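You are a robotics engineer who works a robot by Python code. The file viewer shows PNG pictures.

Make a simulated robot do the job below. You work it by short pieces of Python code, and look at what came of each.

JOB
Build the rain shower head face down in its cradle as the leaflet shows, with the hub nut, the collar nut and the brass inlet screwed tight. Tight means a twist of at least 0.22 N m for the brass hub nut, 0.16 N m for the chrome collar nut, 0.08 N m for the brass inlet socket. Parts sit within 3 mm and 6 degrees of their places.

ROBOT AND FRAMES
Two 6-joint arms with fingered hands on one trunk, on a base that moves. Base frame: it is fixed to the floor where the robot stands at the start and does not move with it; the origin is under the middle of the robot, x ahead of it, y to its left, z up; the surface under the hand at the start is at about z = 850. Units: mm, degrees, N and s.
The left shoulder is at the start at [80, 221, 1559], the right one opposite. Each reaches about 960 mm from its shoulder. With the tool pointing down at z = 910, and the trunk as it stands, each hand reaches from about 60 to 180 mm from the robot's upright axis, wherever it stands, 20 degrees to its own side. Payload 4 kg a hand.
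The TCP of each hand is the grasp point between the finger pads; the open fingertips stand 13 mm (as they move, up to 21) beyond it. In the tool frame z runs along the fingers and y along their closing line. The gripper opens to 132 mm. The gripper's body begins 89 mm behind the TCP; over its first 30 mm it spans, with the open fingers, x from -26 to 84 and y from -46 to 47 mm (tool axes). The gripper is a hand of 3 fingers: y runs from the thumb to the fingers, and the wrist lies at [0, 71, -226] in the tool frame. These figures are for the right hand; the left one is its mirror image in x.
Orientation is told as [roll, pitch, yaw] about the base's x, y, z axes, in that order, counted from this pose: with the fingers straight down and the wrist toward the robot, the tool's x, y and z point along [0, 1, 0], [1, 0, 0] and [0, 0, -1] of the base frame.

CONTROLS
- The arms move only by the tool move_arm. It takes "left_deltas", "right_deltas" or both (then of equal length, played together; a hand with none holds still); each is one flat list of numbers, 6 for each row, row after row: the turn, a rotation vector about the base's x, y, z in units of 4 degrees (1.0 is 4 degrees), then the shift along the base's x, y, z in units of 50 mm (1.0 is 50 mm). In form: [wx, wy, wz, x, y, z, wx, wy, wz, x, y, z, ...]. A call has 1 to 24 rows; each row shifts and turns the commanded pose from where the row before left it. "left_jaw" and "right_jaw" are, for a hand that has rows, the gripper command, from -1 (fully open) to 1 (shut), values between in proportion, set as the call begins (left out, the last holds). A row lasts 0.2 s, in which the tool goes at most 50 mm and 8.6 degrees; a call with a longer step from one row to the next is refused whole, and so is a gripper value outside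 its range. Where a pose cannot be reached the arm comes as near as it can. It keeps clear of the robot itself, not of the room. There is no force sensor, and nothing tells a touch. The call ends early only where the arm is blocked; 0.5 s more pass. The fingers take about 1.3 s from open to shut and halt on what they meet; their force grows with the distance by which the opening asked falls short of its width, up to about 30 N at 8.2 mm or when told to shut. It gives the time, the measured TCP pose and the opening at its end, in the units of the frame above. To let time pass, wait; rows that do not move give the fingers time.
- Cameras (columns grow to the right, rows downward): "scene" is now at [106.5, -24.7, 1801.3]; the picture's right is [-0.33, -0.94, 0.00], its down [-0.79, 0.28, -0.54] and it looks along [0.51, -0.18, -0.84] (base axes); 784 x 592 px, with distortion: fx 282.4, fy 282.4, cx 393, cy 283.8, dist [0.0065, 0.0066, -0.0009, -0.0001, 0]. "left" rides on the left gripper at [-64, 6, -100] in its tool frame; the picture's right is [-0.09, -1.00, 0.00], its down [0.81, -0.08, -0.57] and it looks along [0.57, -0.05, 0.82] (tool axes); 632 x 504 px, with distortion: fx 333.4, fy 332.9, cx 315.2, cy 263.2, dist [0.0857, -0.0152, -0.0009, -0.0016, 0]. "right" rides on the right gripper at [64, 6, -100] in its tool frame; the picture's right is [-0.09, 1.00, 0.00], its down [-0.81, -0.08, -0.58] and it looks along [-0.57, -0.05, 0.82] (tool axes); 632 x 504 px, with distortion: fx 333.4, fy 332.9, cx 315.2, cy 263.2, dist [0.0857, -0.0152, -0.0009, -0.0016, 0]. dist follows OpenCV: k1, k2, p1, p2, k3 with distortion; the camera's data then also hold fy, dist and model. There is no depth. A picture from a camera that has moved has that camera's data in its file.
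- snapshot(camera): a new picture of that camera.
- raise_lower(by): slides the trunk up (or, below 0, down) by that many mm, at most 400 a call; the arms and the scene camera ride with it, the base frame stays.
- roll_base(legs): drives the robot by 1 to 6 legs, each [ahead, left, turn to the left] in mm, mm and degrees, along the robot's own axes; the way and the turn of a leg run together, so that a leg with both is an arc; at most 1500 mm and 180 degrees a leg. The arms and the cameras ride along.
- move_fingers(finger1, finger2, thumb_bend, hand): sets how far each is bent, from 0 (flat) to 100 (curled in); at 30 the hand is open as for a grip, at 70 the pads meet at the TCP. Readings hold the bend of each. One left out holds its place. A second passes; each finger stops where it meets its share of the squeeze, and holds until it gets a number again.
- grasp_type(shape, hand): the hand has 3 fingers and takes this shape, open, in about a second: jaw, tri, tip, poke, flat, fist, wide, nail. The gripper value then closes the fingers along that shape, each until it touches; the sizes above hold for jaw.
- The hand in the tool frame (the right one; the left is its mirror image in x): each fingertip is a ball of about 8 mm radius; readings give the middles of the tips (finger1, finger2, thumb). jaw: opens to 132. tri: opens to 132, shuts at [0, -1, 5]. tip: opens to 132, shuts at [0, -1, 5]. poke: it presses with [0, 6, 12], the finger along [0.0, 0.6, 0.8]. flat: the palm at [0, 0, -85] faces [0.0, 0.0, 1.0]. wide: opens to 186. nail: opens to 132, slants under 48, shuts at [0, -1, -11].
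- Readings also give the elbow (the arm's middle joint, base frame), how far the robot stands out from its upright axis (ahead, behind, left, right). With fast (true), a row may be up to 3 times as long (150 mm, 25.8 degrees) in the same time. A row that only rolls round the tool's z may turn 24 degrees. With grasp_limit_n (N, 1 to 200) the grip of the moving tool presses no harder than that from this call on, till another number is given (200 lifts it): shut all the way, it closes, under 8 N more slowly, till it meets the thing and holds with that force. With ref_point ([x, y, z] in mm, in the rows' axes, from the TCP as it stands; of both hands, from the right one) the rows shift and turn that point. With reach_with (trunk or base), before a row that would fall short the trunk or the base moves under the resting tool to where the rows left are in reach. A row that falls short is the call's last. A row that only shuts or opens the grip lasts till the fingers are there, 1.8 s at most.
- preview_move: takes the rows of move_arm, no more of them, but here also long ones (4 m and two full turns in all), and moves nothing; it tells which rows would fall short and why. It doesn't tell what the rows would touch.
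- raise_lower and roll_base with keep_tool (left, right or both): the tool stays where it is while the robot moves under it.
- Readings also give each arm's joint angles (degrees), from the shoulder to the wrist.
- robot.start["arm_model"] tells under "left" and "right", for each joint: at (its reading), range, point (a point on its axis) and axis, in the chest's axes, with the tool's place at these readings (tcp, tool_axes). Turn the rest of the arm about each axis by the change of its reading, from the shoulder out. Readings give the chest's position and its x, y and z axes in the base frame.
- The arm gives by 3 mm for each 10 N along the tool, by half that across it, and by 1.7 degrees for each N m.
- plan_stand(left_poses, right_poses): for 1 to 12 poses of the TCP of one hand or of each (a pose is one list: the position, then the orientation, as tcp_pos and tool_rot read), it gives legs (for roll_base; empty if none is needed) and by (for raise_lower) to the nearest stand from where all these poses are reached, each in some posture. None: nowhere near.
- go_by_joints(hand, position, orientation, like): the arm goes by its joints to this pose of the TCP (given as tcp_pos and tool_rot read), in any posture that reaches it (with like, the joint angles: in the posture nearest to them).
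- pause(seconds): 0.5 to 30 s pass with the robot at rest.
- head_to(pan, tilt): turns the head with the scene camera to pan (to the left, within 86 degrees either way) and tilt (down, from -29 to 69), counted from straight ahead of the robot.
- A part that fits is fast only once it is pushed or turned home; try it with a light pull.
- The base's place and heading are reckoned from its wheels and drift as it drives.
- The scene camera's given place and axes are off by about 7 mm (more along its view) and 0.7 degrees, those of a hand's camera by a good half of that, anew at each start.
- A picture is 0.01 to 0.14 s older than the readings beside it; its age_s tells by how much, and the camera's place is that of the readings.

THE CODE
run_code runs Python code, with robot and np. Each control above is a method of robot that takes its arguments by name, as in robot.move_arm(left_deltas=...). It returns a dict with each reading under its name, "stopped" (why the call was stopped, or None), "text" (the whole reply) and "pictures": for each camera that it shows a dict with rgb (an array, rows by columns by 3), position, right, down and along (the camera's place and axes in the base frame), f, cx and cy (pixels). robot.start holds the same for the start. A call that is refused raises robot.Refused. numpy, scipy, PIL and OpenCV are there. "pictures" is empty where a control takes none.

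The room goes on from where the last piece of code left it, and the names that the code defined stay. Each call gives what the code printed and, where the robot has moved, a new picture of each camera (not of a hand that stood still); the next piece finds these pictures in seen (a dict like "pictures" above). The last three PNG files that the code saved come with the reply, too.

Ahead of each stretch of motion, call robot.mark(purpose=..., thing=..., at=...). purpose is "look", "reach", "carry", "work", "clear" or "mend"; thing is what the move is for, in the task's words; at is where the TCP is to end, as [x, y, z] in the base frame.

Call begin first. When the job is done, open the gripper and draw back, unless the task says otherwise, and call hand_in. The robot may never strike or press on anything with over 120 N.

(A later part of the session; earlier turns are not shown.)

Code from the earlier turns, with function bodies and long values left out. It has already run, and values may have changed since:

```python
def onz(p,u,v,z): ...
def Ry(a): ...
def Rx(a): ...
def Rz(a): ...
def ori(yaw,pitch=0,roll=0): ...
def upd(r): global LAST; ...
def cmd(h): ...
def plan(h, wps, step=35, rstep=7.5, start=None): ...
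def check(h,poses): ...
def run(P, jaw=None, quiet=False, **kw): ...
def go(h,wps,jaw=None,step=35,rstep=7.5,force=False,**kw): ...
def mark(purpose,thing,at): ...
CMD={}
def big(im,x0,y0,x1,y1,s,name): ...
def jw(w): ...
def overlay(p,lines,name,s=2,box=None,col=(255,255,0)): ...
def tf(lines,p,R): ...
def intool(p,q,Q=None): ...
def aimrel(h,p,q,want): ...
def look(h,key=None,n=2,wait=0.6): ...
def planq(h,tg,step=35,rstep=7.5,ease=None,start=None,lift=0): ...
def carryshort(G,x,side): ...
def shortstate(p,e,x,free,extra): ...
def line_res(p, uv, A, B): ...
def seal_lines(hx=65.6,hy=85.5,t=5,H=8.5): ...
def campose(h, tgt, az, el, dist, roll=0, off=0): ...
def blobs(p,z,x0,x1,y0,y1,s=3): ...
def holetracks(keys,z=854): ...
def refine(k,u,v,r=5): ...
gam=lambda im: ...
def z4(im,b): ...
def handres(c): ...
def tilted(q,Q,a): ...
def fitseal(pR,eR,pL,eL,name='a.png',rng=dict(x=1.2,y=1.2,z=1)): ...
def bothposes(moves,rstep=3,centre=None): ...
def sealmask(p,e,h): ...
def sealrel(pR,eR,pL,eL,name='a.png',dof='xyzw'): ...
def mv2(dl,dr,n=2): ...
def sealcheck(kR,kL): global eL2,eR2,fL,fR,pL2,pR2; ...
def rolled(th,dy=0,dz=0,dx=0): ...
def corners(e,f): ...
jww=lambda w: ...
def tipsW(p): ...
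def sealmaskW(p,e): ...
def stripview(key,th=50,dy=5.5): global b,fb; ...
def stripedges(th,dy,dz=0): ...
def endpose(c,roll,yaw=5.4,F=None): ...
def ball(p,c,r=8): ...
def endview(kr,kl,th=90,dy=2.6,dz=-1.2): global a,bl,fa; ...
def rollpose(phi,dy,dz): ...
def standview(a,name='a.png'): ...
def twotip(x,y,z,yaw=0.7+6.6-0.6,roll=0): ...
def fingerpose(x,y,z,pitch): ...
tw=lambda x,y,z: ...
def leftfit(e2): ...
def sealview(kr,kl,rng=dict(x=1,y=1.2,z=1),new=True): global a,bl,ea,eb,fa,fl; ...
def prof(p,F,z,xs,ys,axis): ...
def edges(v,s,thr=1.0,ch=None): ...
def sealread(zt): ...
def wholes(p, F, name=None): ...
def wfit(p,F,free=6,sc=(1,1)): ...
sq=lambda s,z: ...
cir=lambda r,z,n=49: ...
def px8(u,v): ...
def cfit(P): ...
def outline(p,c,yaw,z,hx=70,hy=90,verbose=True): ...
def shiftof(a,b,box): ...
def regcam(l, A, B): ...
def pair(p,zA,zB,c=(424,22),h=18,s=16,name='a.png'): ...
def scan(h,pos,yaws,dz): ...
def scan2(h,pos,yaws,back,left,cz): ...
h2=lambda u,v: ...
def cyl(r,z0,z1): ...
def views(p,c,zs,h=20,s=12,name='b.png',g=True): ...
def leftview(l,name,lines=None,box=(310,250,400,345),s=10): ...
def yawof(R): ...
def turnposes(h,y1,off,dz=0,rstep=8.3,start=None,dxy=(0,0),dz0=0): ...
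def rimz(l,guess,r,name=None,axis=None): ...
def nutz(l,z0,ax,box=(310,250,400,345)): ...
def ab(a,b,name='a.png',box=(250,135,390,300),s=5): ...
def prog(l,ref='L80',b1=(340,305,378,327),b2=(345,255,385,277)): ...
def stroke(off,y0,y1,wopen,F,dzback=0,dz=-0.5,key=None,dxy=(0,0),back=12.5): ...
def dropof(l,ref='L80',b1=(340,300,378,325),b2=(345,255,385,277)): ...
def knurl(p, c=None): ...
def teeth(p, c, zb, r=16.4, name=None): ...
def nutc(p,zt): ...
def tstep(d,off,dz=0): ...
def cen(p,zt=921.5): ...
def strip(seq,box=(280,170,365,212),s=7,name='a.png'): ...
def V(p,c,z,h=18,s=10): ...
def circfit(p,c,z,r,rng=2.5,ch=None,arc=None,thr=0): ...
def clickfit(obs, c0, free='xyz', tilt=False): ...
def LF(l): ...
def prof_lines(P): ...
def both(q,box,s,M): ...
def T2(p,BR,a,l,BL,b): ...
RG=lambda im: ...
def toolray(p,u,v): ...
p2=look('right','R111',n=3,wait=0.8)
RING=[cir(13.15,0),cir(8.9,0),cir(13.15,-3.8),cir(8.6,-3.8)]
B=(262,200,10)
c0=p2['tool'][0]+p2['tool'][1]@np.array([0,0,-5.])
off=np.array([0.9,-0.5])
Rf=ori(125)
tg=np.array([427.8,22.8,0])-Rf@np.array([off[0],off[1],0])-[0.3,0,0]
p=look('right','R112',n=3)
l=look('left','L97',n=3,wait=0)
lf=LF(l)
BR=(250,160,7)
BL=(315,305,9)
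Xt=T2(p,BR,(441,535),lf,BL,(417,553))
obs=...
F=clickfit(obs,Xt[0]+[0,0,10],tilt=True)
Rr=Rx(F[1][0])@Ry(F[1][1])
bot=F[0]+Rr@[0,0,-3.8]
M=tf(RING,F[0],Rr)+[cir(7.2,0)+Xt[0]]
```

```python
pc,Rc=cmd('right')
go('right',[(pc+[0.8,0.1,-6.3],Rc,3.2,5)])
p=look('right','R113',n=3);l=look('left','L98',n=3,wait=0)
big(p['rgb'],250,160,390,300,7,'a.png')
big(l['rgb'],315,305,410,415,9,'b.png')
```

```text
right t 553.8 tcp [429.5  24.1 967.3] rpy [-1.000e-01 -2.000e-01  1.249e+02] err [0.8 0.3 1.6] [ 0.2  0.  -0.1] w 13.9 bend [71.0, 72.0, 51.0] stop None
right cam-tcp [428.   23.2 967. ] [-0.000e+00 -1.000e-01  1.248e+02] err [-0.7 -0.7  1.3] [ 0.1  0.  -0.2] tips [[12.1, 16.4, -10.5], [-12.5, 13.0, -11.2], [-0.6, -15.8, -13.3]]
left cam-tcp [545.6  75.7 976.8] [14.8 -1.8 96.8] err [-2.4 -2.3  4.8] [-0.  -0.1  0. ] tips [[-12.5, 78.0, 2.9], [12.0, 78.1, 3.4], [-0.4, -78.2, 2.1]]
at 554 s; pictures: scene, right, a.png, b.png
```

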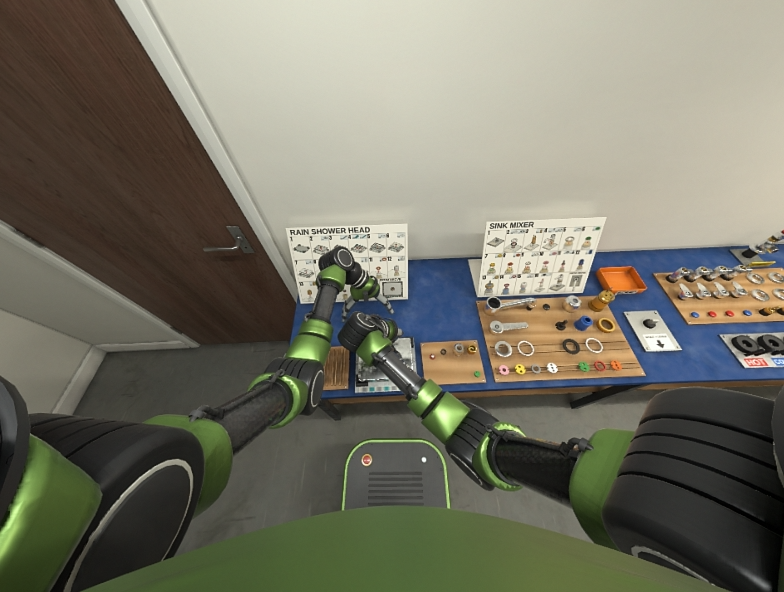

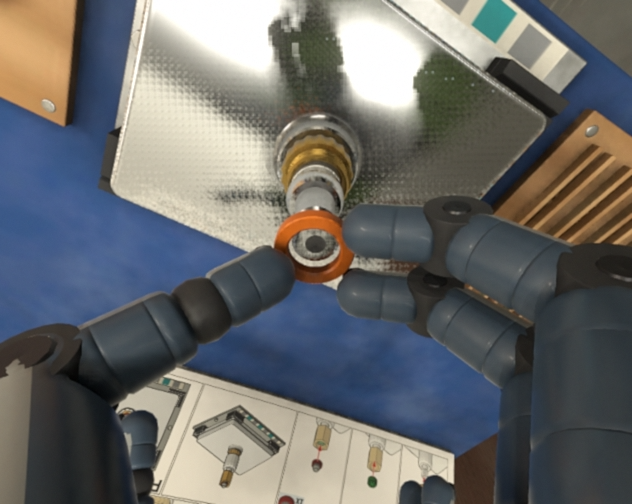

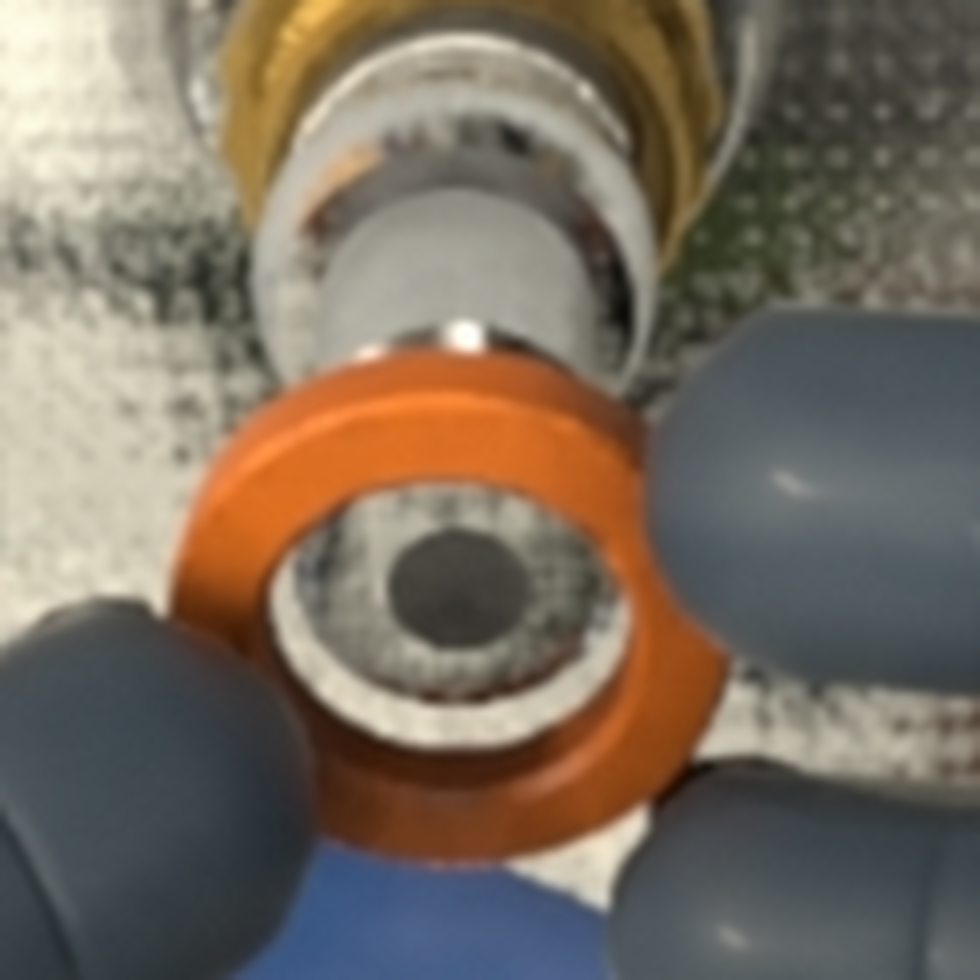

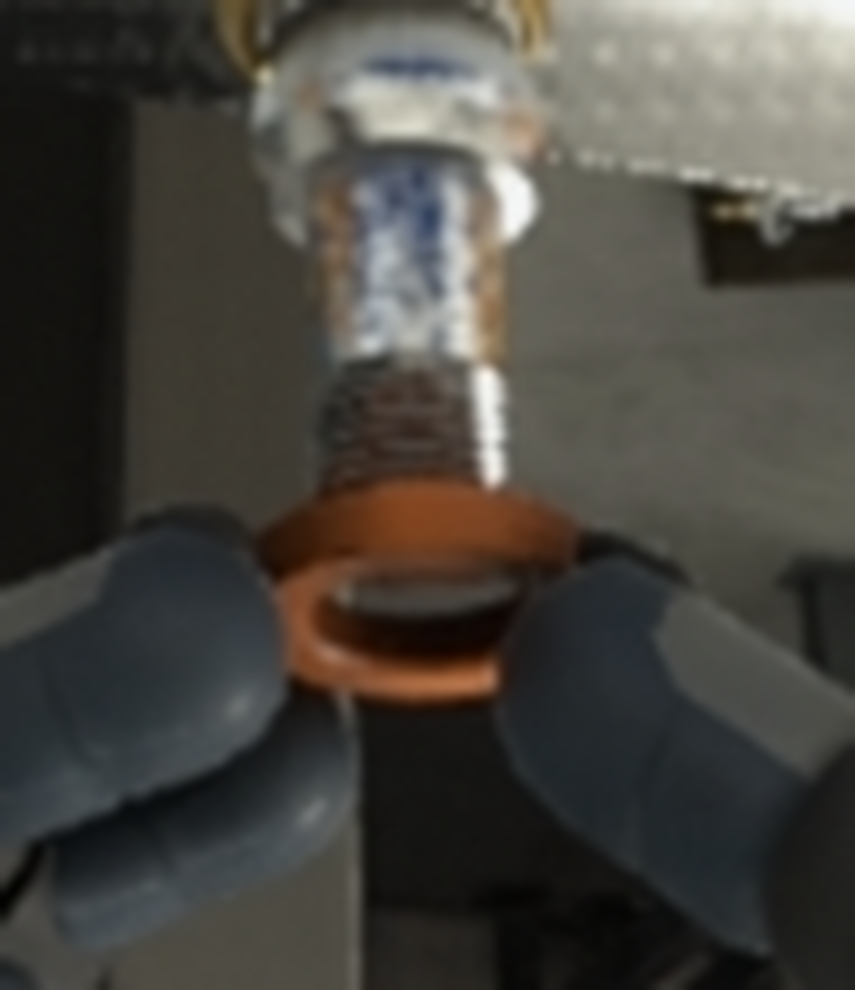

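```python
pc,Rc=cmd('right')
go('right',[(pc+[-0.1,0.2,-7],Rc,2.4,5)])
p=look('right','R114',n=3);l=look('left','L99',n=3,wait=0)
big(p['rgb'],250,160,390,300,7,'a.png')
big(l['rgb'],315,305,410,415,9,'b.png')
```

```text
right t 555.3 tcp [427.5  22.8 961.2] rpy [-1.000e-01 -2.000e-01  1.249e+02] err [-1.1 -1.3  2.5] [ 0.2  0.  -0.1] w 14.2 bend [71.0, 72.0, 51.0] stop None
right cam-tcp [427.6  23.1 960.5] [-0.000e+00 -1.000e-01  1.248e+02] err [-1.  -0.9  1.8] [ 0.1  0.1 -0.2] tips [[12.0, 16.2, -10.4], [-11.9, 13.9, -10.2], [-0.6, -15.8, -13.3]]
left cam-tcp [545.7  75.8 976.8] [14.8 -1.8 96.8] err [-2.3 -2.2  4.8] [-0.  -0.1  0. ] tips [[-12.5, 78.0, 2.9], [12.0, 78.1, 3.4], [-0.4, -78.2, 2.1]]
at 556 s; pictures: scene, right, a.png, b.png
```

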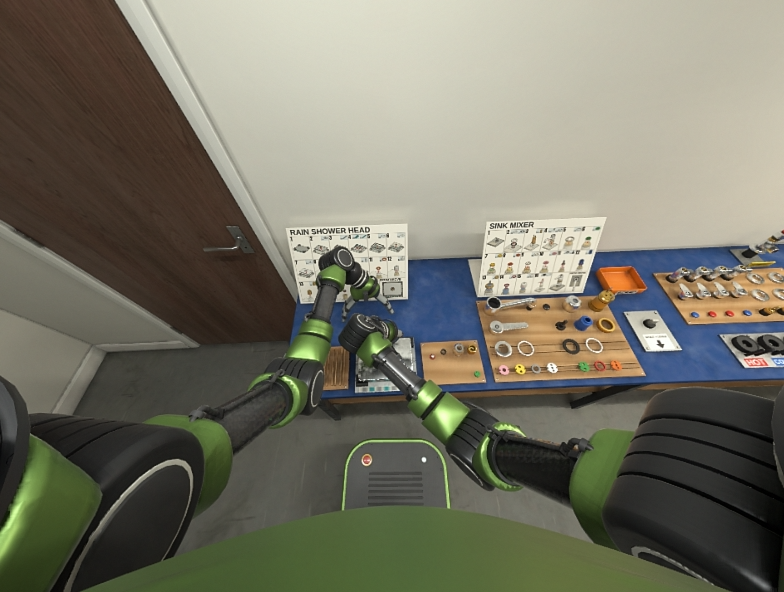

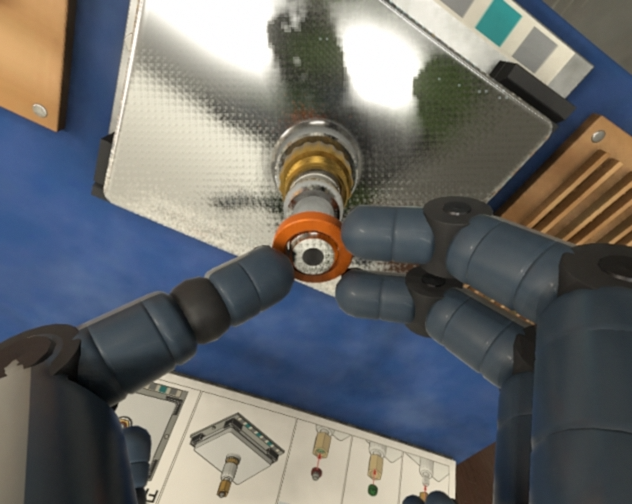

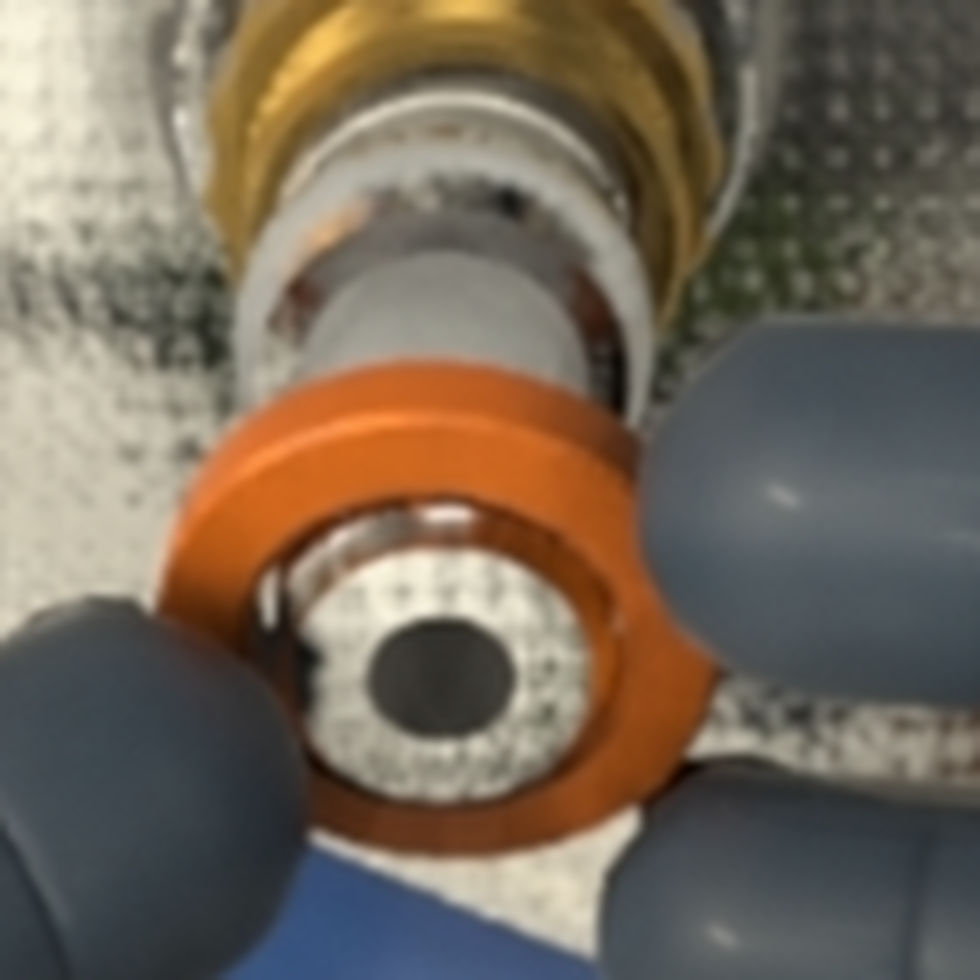

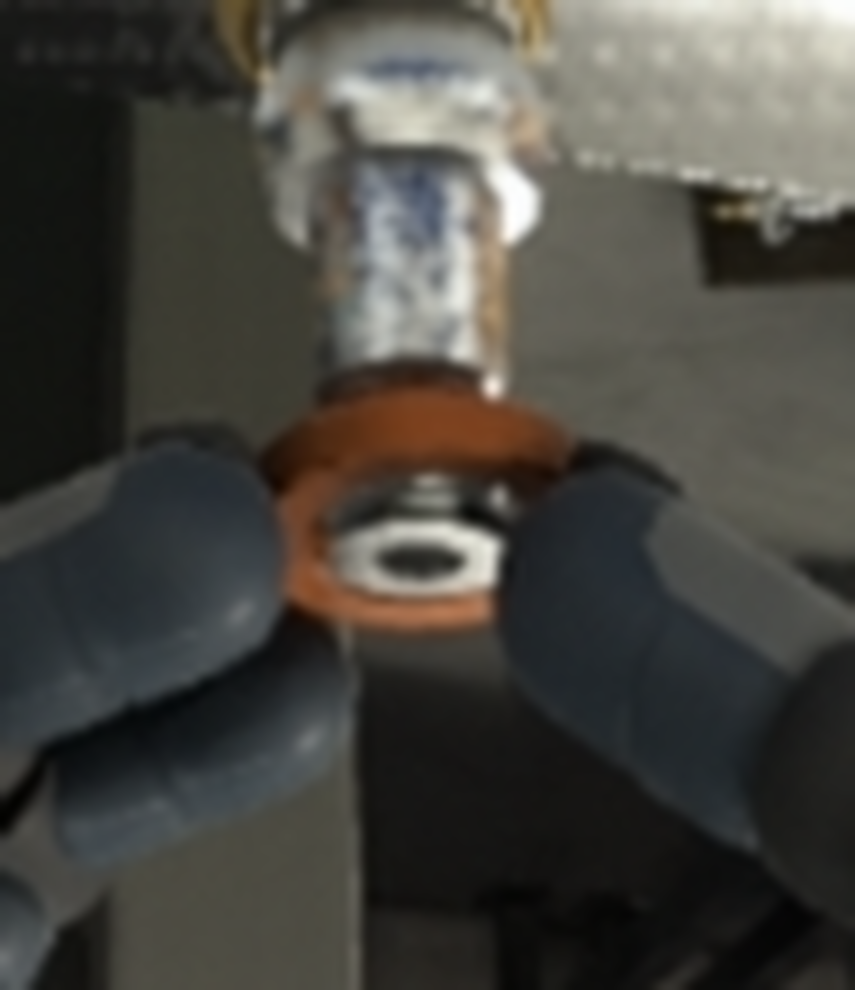

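```python
mark('clear','orange ring',[428,23,990])
pc,Rc=cmd('right')
go('right',[(pc+[0,0,-0.6],Rc,2.4,5)],jaw=jw(38))
p=look('right','R115',n=3);l=look('left','L100',n=3,wait=0)
big(p['rgb'],250,150,390,290,7,'a.png')
big(l['rgb'],315,280,410,390,9,'b.png')
```

```text
right t 557.0 tcp [427.   23.1 959.6] rpy [-1.000e-01 -2.000e-01  1.249e+02] err [-1.6 -0.9  1.5] [ 0.2  0.  -0.1] w 37.1 bend [63.0, 63.0, 48.0] stop None
right cam-tcp [427.8  22.8 959.2] [-1.000e-01 -1.000e-01  1.249e+02] err [-0.9 -1.2  1.1] [ 0.2 -0.  -0.1] tips [[12.3, 27.1, -10.9], [-12.1, 27.6, -10.4], [0.1, -27.9, -11.2]]
left cam-tcp [545.6  75.7 976.8] [14.8 -1.8 96.8] err [-2.4 -2.3  4.8] [-0.  -0.1  0. ] tips [[-12.5, 78.0, 2.9], [12.0, 78.1, 3.4], [-0.4, -78.2, 2.1]]
at 558 s; pictures: scene, right, a.png, b.png
```

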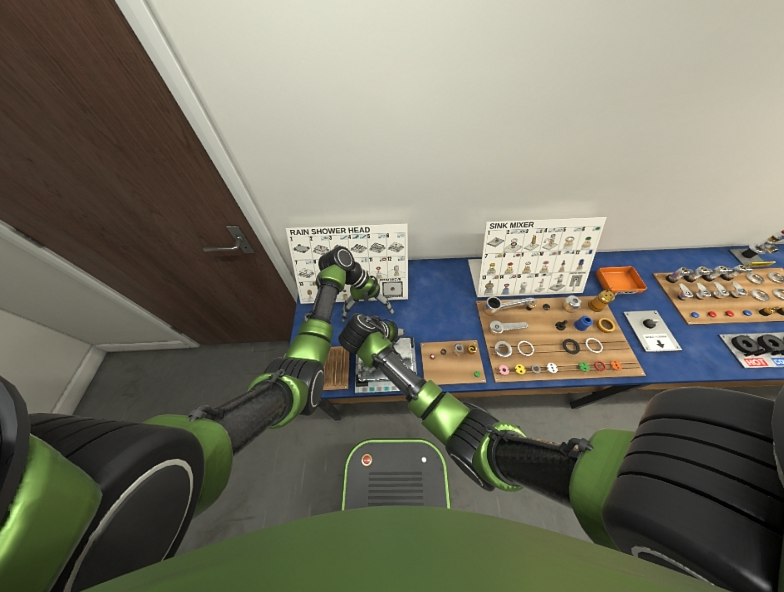

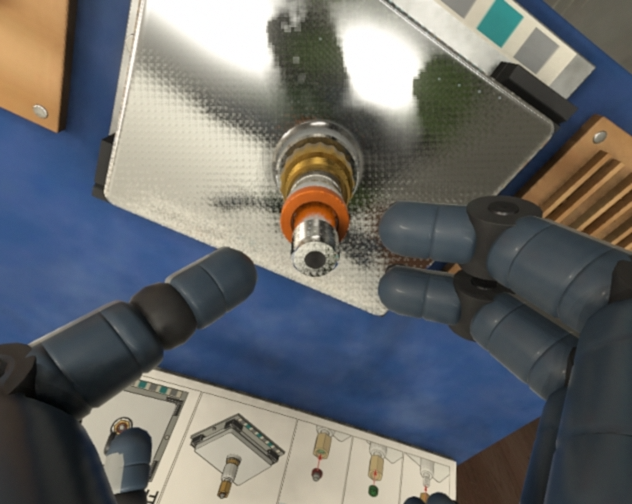

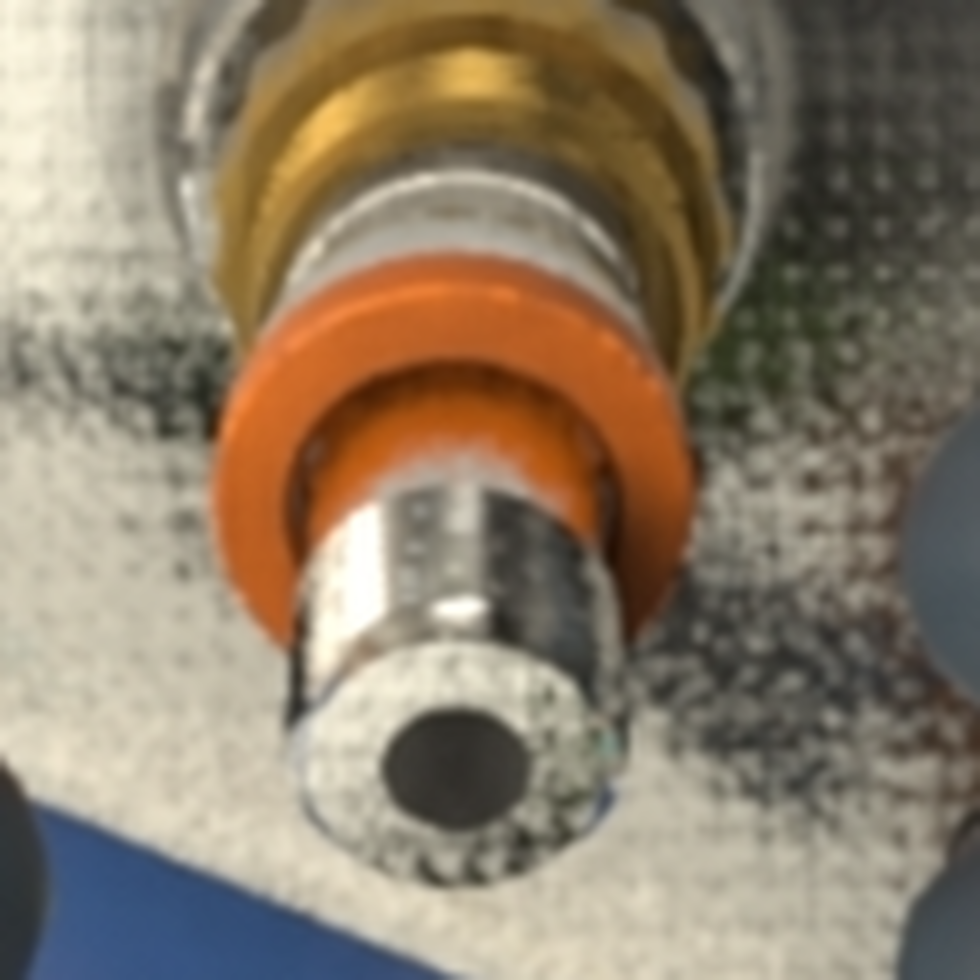

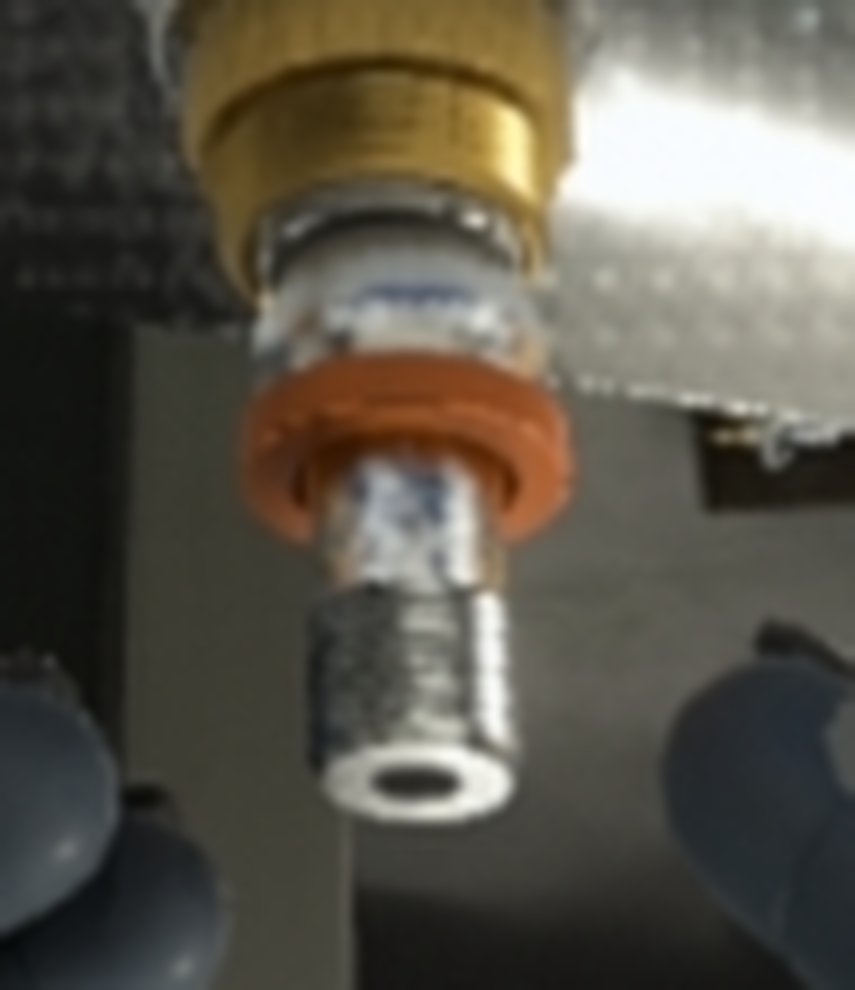

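```python
pc,Rc=cmd('right');R=ori(152)
run({'right':plan('right',[(pc+[0,0,24],Rc,12,5)])},quiet=True)
mark('reach','chrome collar nut',[455,-231,878])
go('right',[(np.array([432,-25,990.]),ori(130),30,6),(np.array([450,-195,950.]),ori(149),42,6),(np.array([455,-230,925.]),R,25,5)])
r=robot.grasp_type(shape='jaw',hand='right');upd(r)
p=look('right','R116',n=3,wait=0)
views(p,(454,-231),[857.5,890.5],h=24,s=13,g=False)
big(p['rgb'],230,110,410,280,5,'a.png')
```

```text
right t 560.8 tcp [ 453.6 -230.4  930.2] rpy [ -0.3  -0.3 152. ] err [-1.4 -0.4  5.2] [ 0.4  0.1 -0. ] w 37.0 bend [63.0, 63.0, 48.0] stop None
right cam-tcp [ 453.1 -230.3  930.5] [-1.000e-01 -2.000e-01  1.519e+02] err [-1.9 -0.3  5.5] [ 0.2  0.1 -0.1] tips [[11.2, 70.9, 6.6], [-11.8, 72.1, 5.6], [-0.1, -74.5, 4.4]]
at 562 s; pictures: scene, right, b.png, a.png
```

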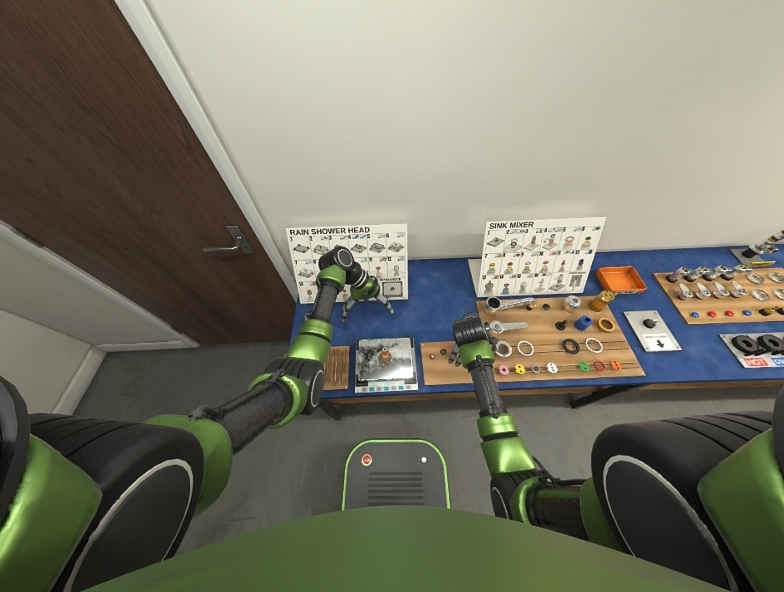

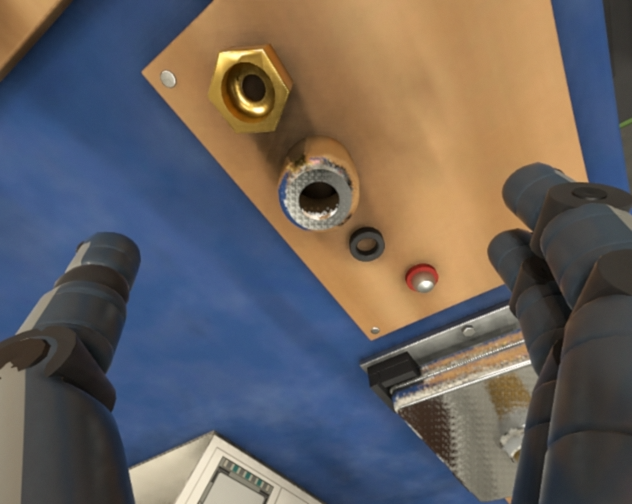

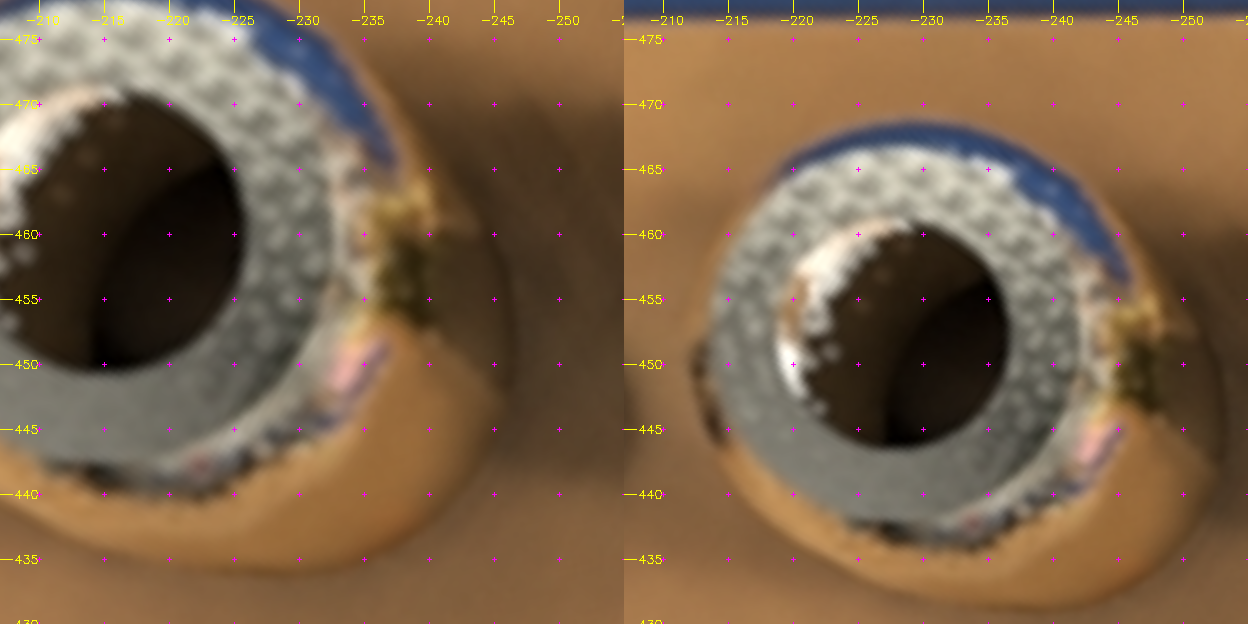

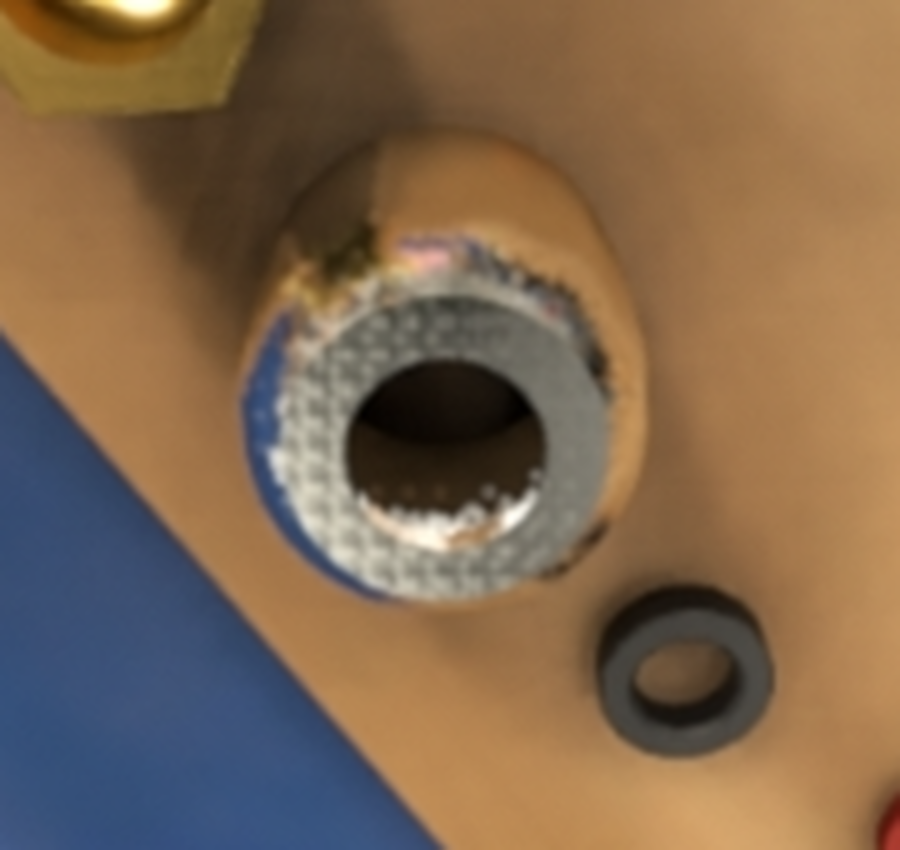

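```python
CMD['right']=(CMD['right'][0]+Rz(-46.4)@np.array([-1.3,0,3.8]),CMD['right'][1])
t=aimrel('right',p,np.array([452.2,-228.1,857.5]),[0.5,1.6,21]);print(t)
go('right',[(np.array([t[0],t[1],908.]),R,5,5),(t,R,10,5)],jaw=jw(46))
p=look('right','R117',n=3)
views(p,(454,-231),[857.5,890.5],h=24,s=13,g=False)
c=circfit(p,(452.3,-227.8),890.5,8.85,rng=3);print(c,intool(p,c[0]))
```

```text
[ 454.51527981 -228.15787924  876.80385968]
right t 564.1 tcp [ 456.1 -230.5  875.3] rpy [-1.000e-01 -1.000e-01  1.519e+02] err [ 1.6 -2.4 -1.5] [ 0.1  0.  -0.1] w 45.6 bend [56.0, 56.0, 56.0] stop None
right cam-tcp [ 456.1 -229.2  873.4] [-1.00e-01 -2.00e-01  1.52e+02] err [ 1.6 -1.  -3.4] [ 0.1  0.1 -0. ] tips [[11.9, 31.3, 4.8], [-12.1, 30.1, 5.2], [-0.1, -31.6, 5.0]]
(array([ 452.21237652, -227.71758428,  890.5       ]), np.float64(18.15), 30) [  0.51708987   4.184177   -17.04045055]
at 565 s; pictures: scene, right, b.png
```

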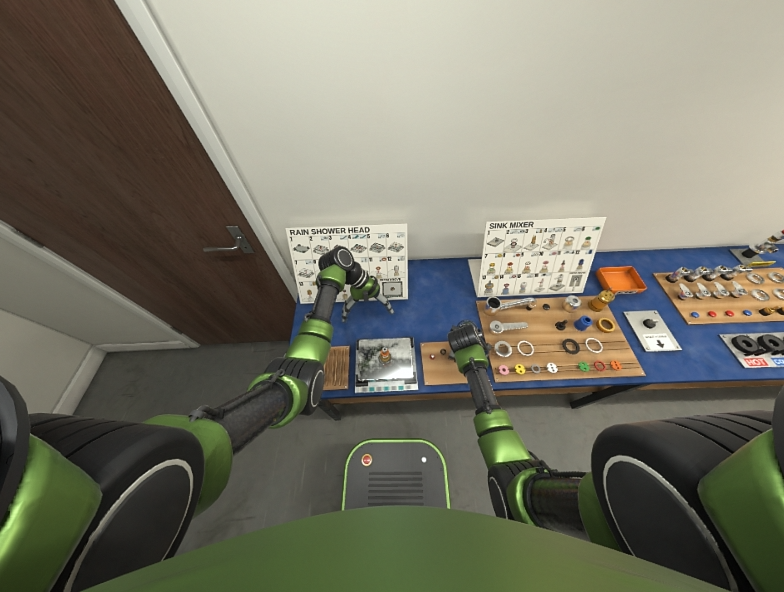

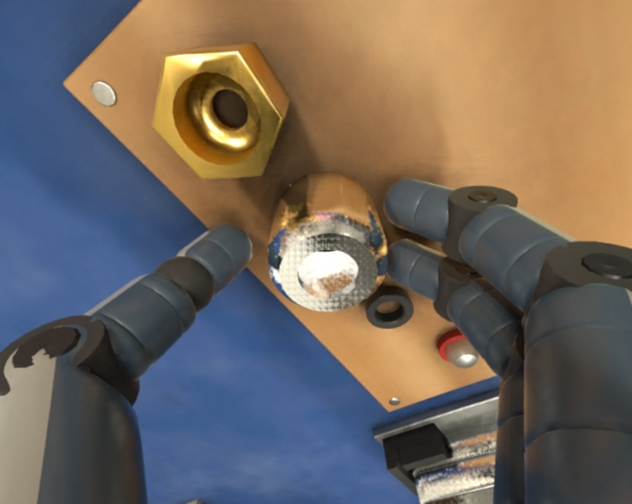

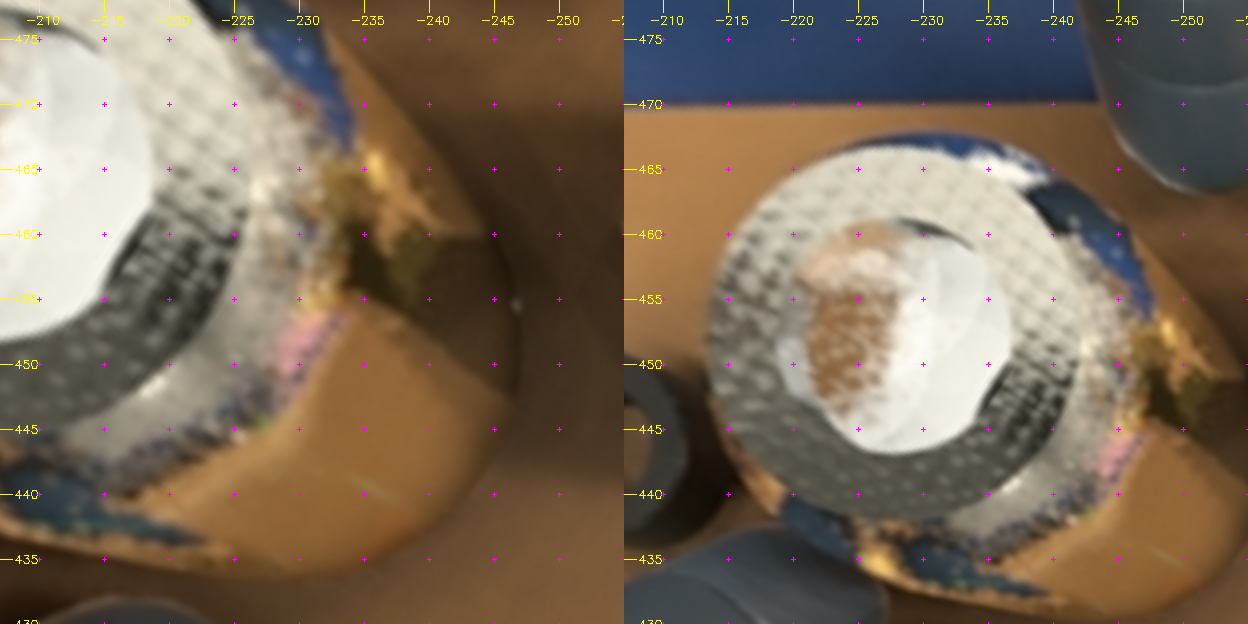

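```python
pc,Rc=cmd('right')
go('right',[(pc+Rc@np.array([0,2.4,-2.5]),Rc,6,5)])
p0_=look('right','R118',n=2,wait=0)
pc,Rc=cmd('right')
go('right',[(pc,Rc,9,5)],jaw=1,grasp_limit_n=10)
p1=look('right','R119',n=2)
mark('carry','chrome collar nut',[427,23,940])
go('right',[(pc+[0,0,25],Rc,9,5)])
p=look('right','R120',n=3)
ab(p1,p,box=(250,160,400,320),s=4.6)
```

```text
right t 565.5 tcp [ 454.1 -228.9  876.8] rpy [ 0.000e+00 -1.000e-01  1.519e+02] err [ 1.7 -1.9 -2.5] [ 0.   0.1 -0.1] w 45.6 bend [56.0, 56.0, 56.0] stop None
right cam-tcp [ 452.6 -229.3  876.1] [-1.00e-01 -1.00e-01  1.52e+02] err [ 0.2 -2.3 -3.2] [ 0.1  0.1 -0. ] tips [[11.9, 31.3, 4.8], [-12.1, 30.1, 5.2], [-0.1, -31.6, 5.0]]
right t 567.1 tcp [ 453.8 -229.   876.6] rpy [ 0.000e+00 -1.000e-01  1.519e+02] err [ 1.4 -2.  -2.7] [ 0.   0.1 -0.1] w 29.9 bend [60.0, 62.0, 61.0] stop None
right cam-tcp [ 452.4 -229.5  876. ] [-1.00e-01 -2.00e-01  1.52e+02] err [ 0.  -2.5 -3.3] [ 0.1  0.1 -0. ] tips [[11.9, 23.2, 5.4], [-11.5, 22.6, 5.2], [-0.4, -22.0, 4.1]]
right t 568.9 tcp [ 453.7 -227.   901.7] rpy [-1.000e-01 -1.000e-01  1.519e+02] err [ 1.3  0.  -2.6] [ 0.1  0.  -0.1] w 30.0 bend [60.0, 62.0, 61.0] stop None
right cam-tcp [ 454.7 -227.3  902. ] [-2.000e-01 -1.000e-01  1.521e+02] err [ 2.3 -0.3 -2.3] [ 0.2 -0.   0.1] tips [[11.9, 23.2, 5.4], [-11.5, 22.6, 5.2], [-0.4, -22.0, 4.1]]
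at 569 s; pictures: scene, right, a.png
```

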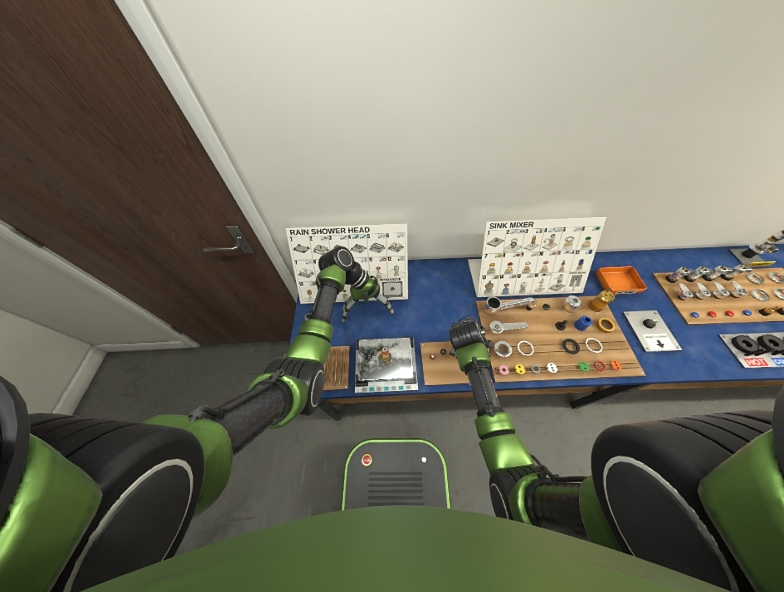

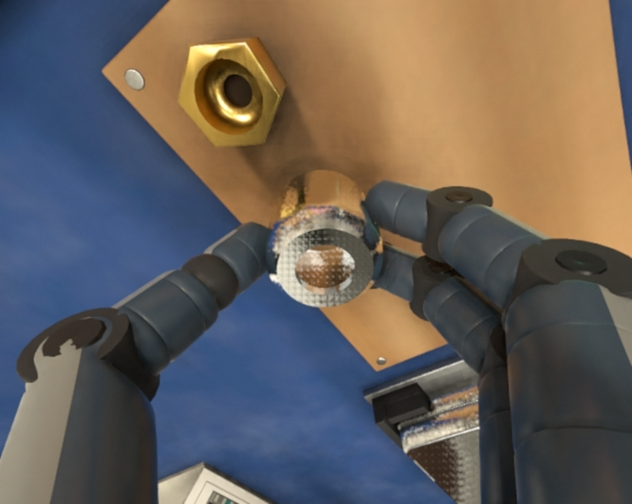

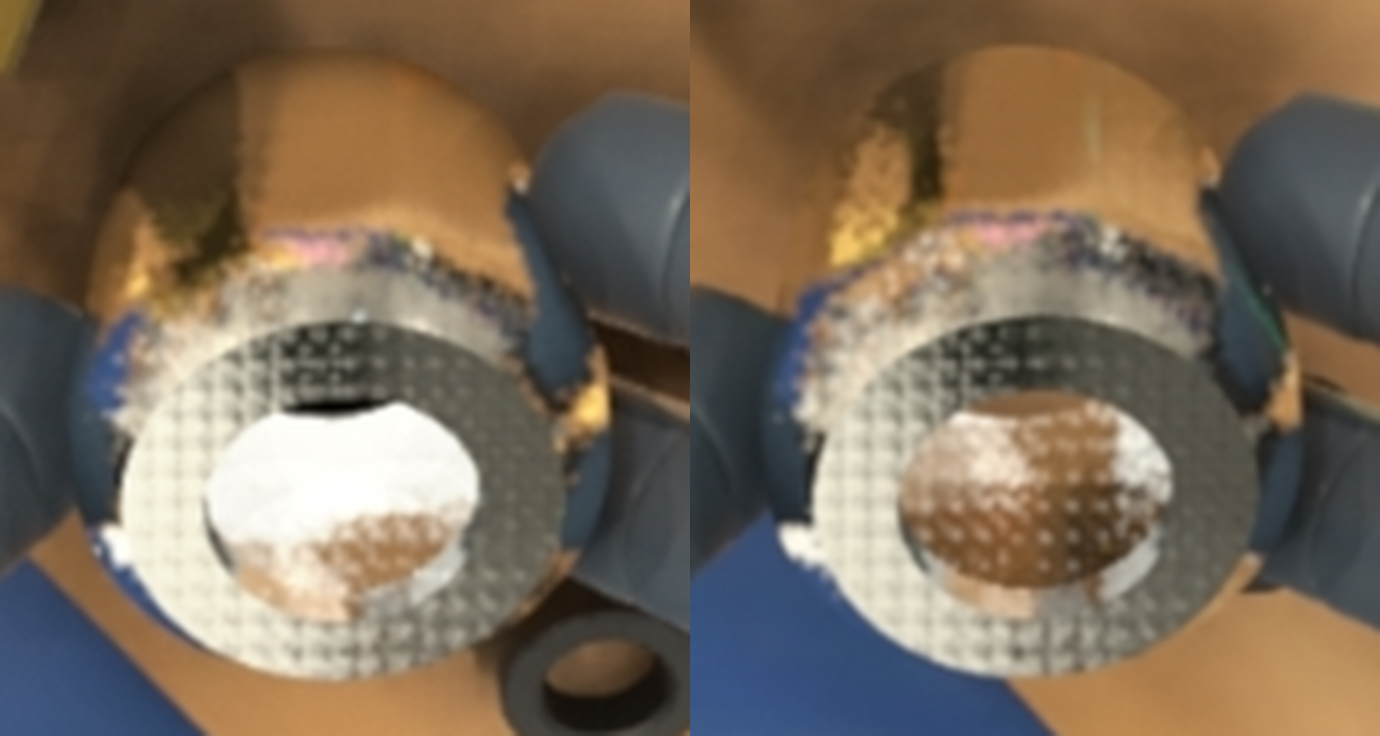

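```python
ct=onz(p,324.6,267.6,p['tool'][0][2]+14.3);off=intool(p,ct);print(off)
Rf=ori(200)
tg=np.array([426.3,22.4,0])-Rf@np.array([off[0],off[1],0])-[1,0,0];tg[2]=1001
P=plan('right',[(np.array([451,-215,940.]),ori(154),20,7)])
P+=planq('right',(tg+[0,-8,4],ori(196)),step=30,rstep=8,start=P[-1],lift=28)
P+=plan('right',[(tg,Rf)],step=5,rstep=3,start=P[-1])
check('right',P);print([np.round(a).astype(int).tolist() for a,b in P])
run({'right':P})
p=look('right','R121',n=2,wait=0);l=look('left','L101',n=2,wait=0)
big(p['rgb'],240,110,410,320,5,'a.png')
big(l['rgb'],305,305,425,455,7,'b.png')
```

```text
[  1.34215573   3.29772231 -14.30174543]
right rows 13 min margin 11 max joint step 4 end q [-39, -3, 103, -13, -62, -160] 
[[452, -221, 922], [451, -215, 940], [456, -191, 956], [458, -165, 972], [460, -140, 985], [459, -114, 995], [457, -88, 1003], [452, -61, 1006], [446, -35, 1008], [438, -10, 1007], [428, 17, 1005], [428, 21, 1003], [428, 25, 1001]]
right t 572.6 tcp [430.7  23.9 997.7] rpy [  -0.3   -0.2 -159.9] err [ 2.7 -0.9 -3.3] [0.2 0.3 0.1] w 30.0 bend [60.0, 62.0, 61.0] stop None
right cam-tcp [431.2  24.5 997. ] [-3.000e-01 -1.000e-01 -1.601e+02] err [ 3.2 -0.3 -4. ] [ 0.2  0.2 -0.1] tips [[11.9, 23.2, 5.4], [-11.4, 21.6, 5.5], [-0.4, -22.0, 4.1]]
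left cam-tcp [545.7  75.5 976.8] [14.8 -1.8 96.8] err [-2.3 -2.5  4.8] [-0.  -0.1  0. ] tips [[-12.5, 78.0, 2.9], [12.0, 78.1, 3.4], [-0.4, -78.2, 2.1]]
at 573 s; pictures: scene, right, a.png, b.png
```

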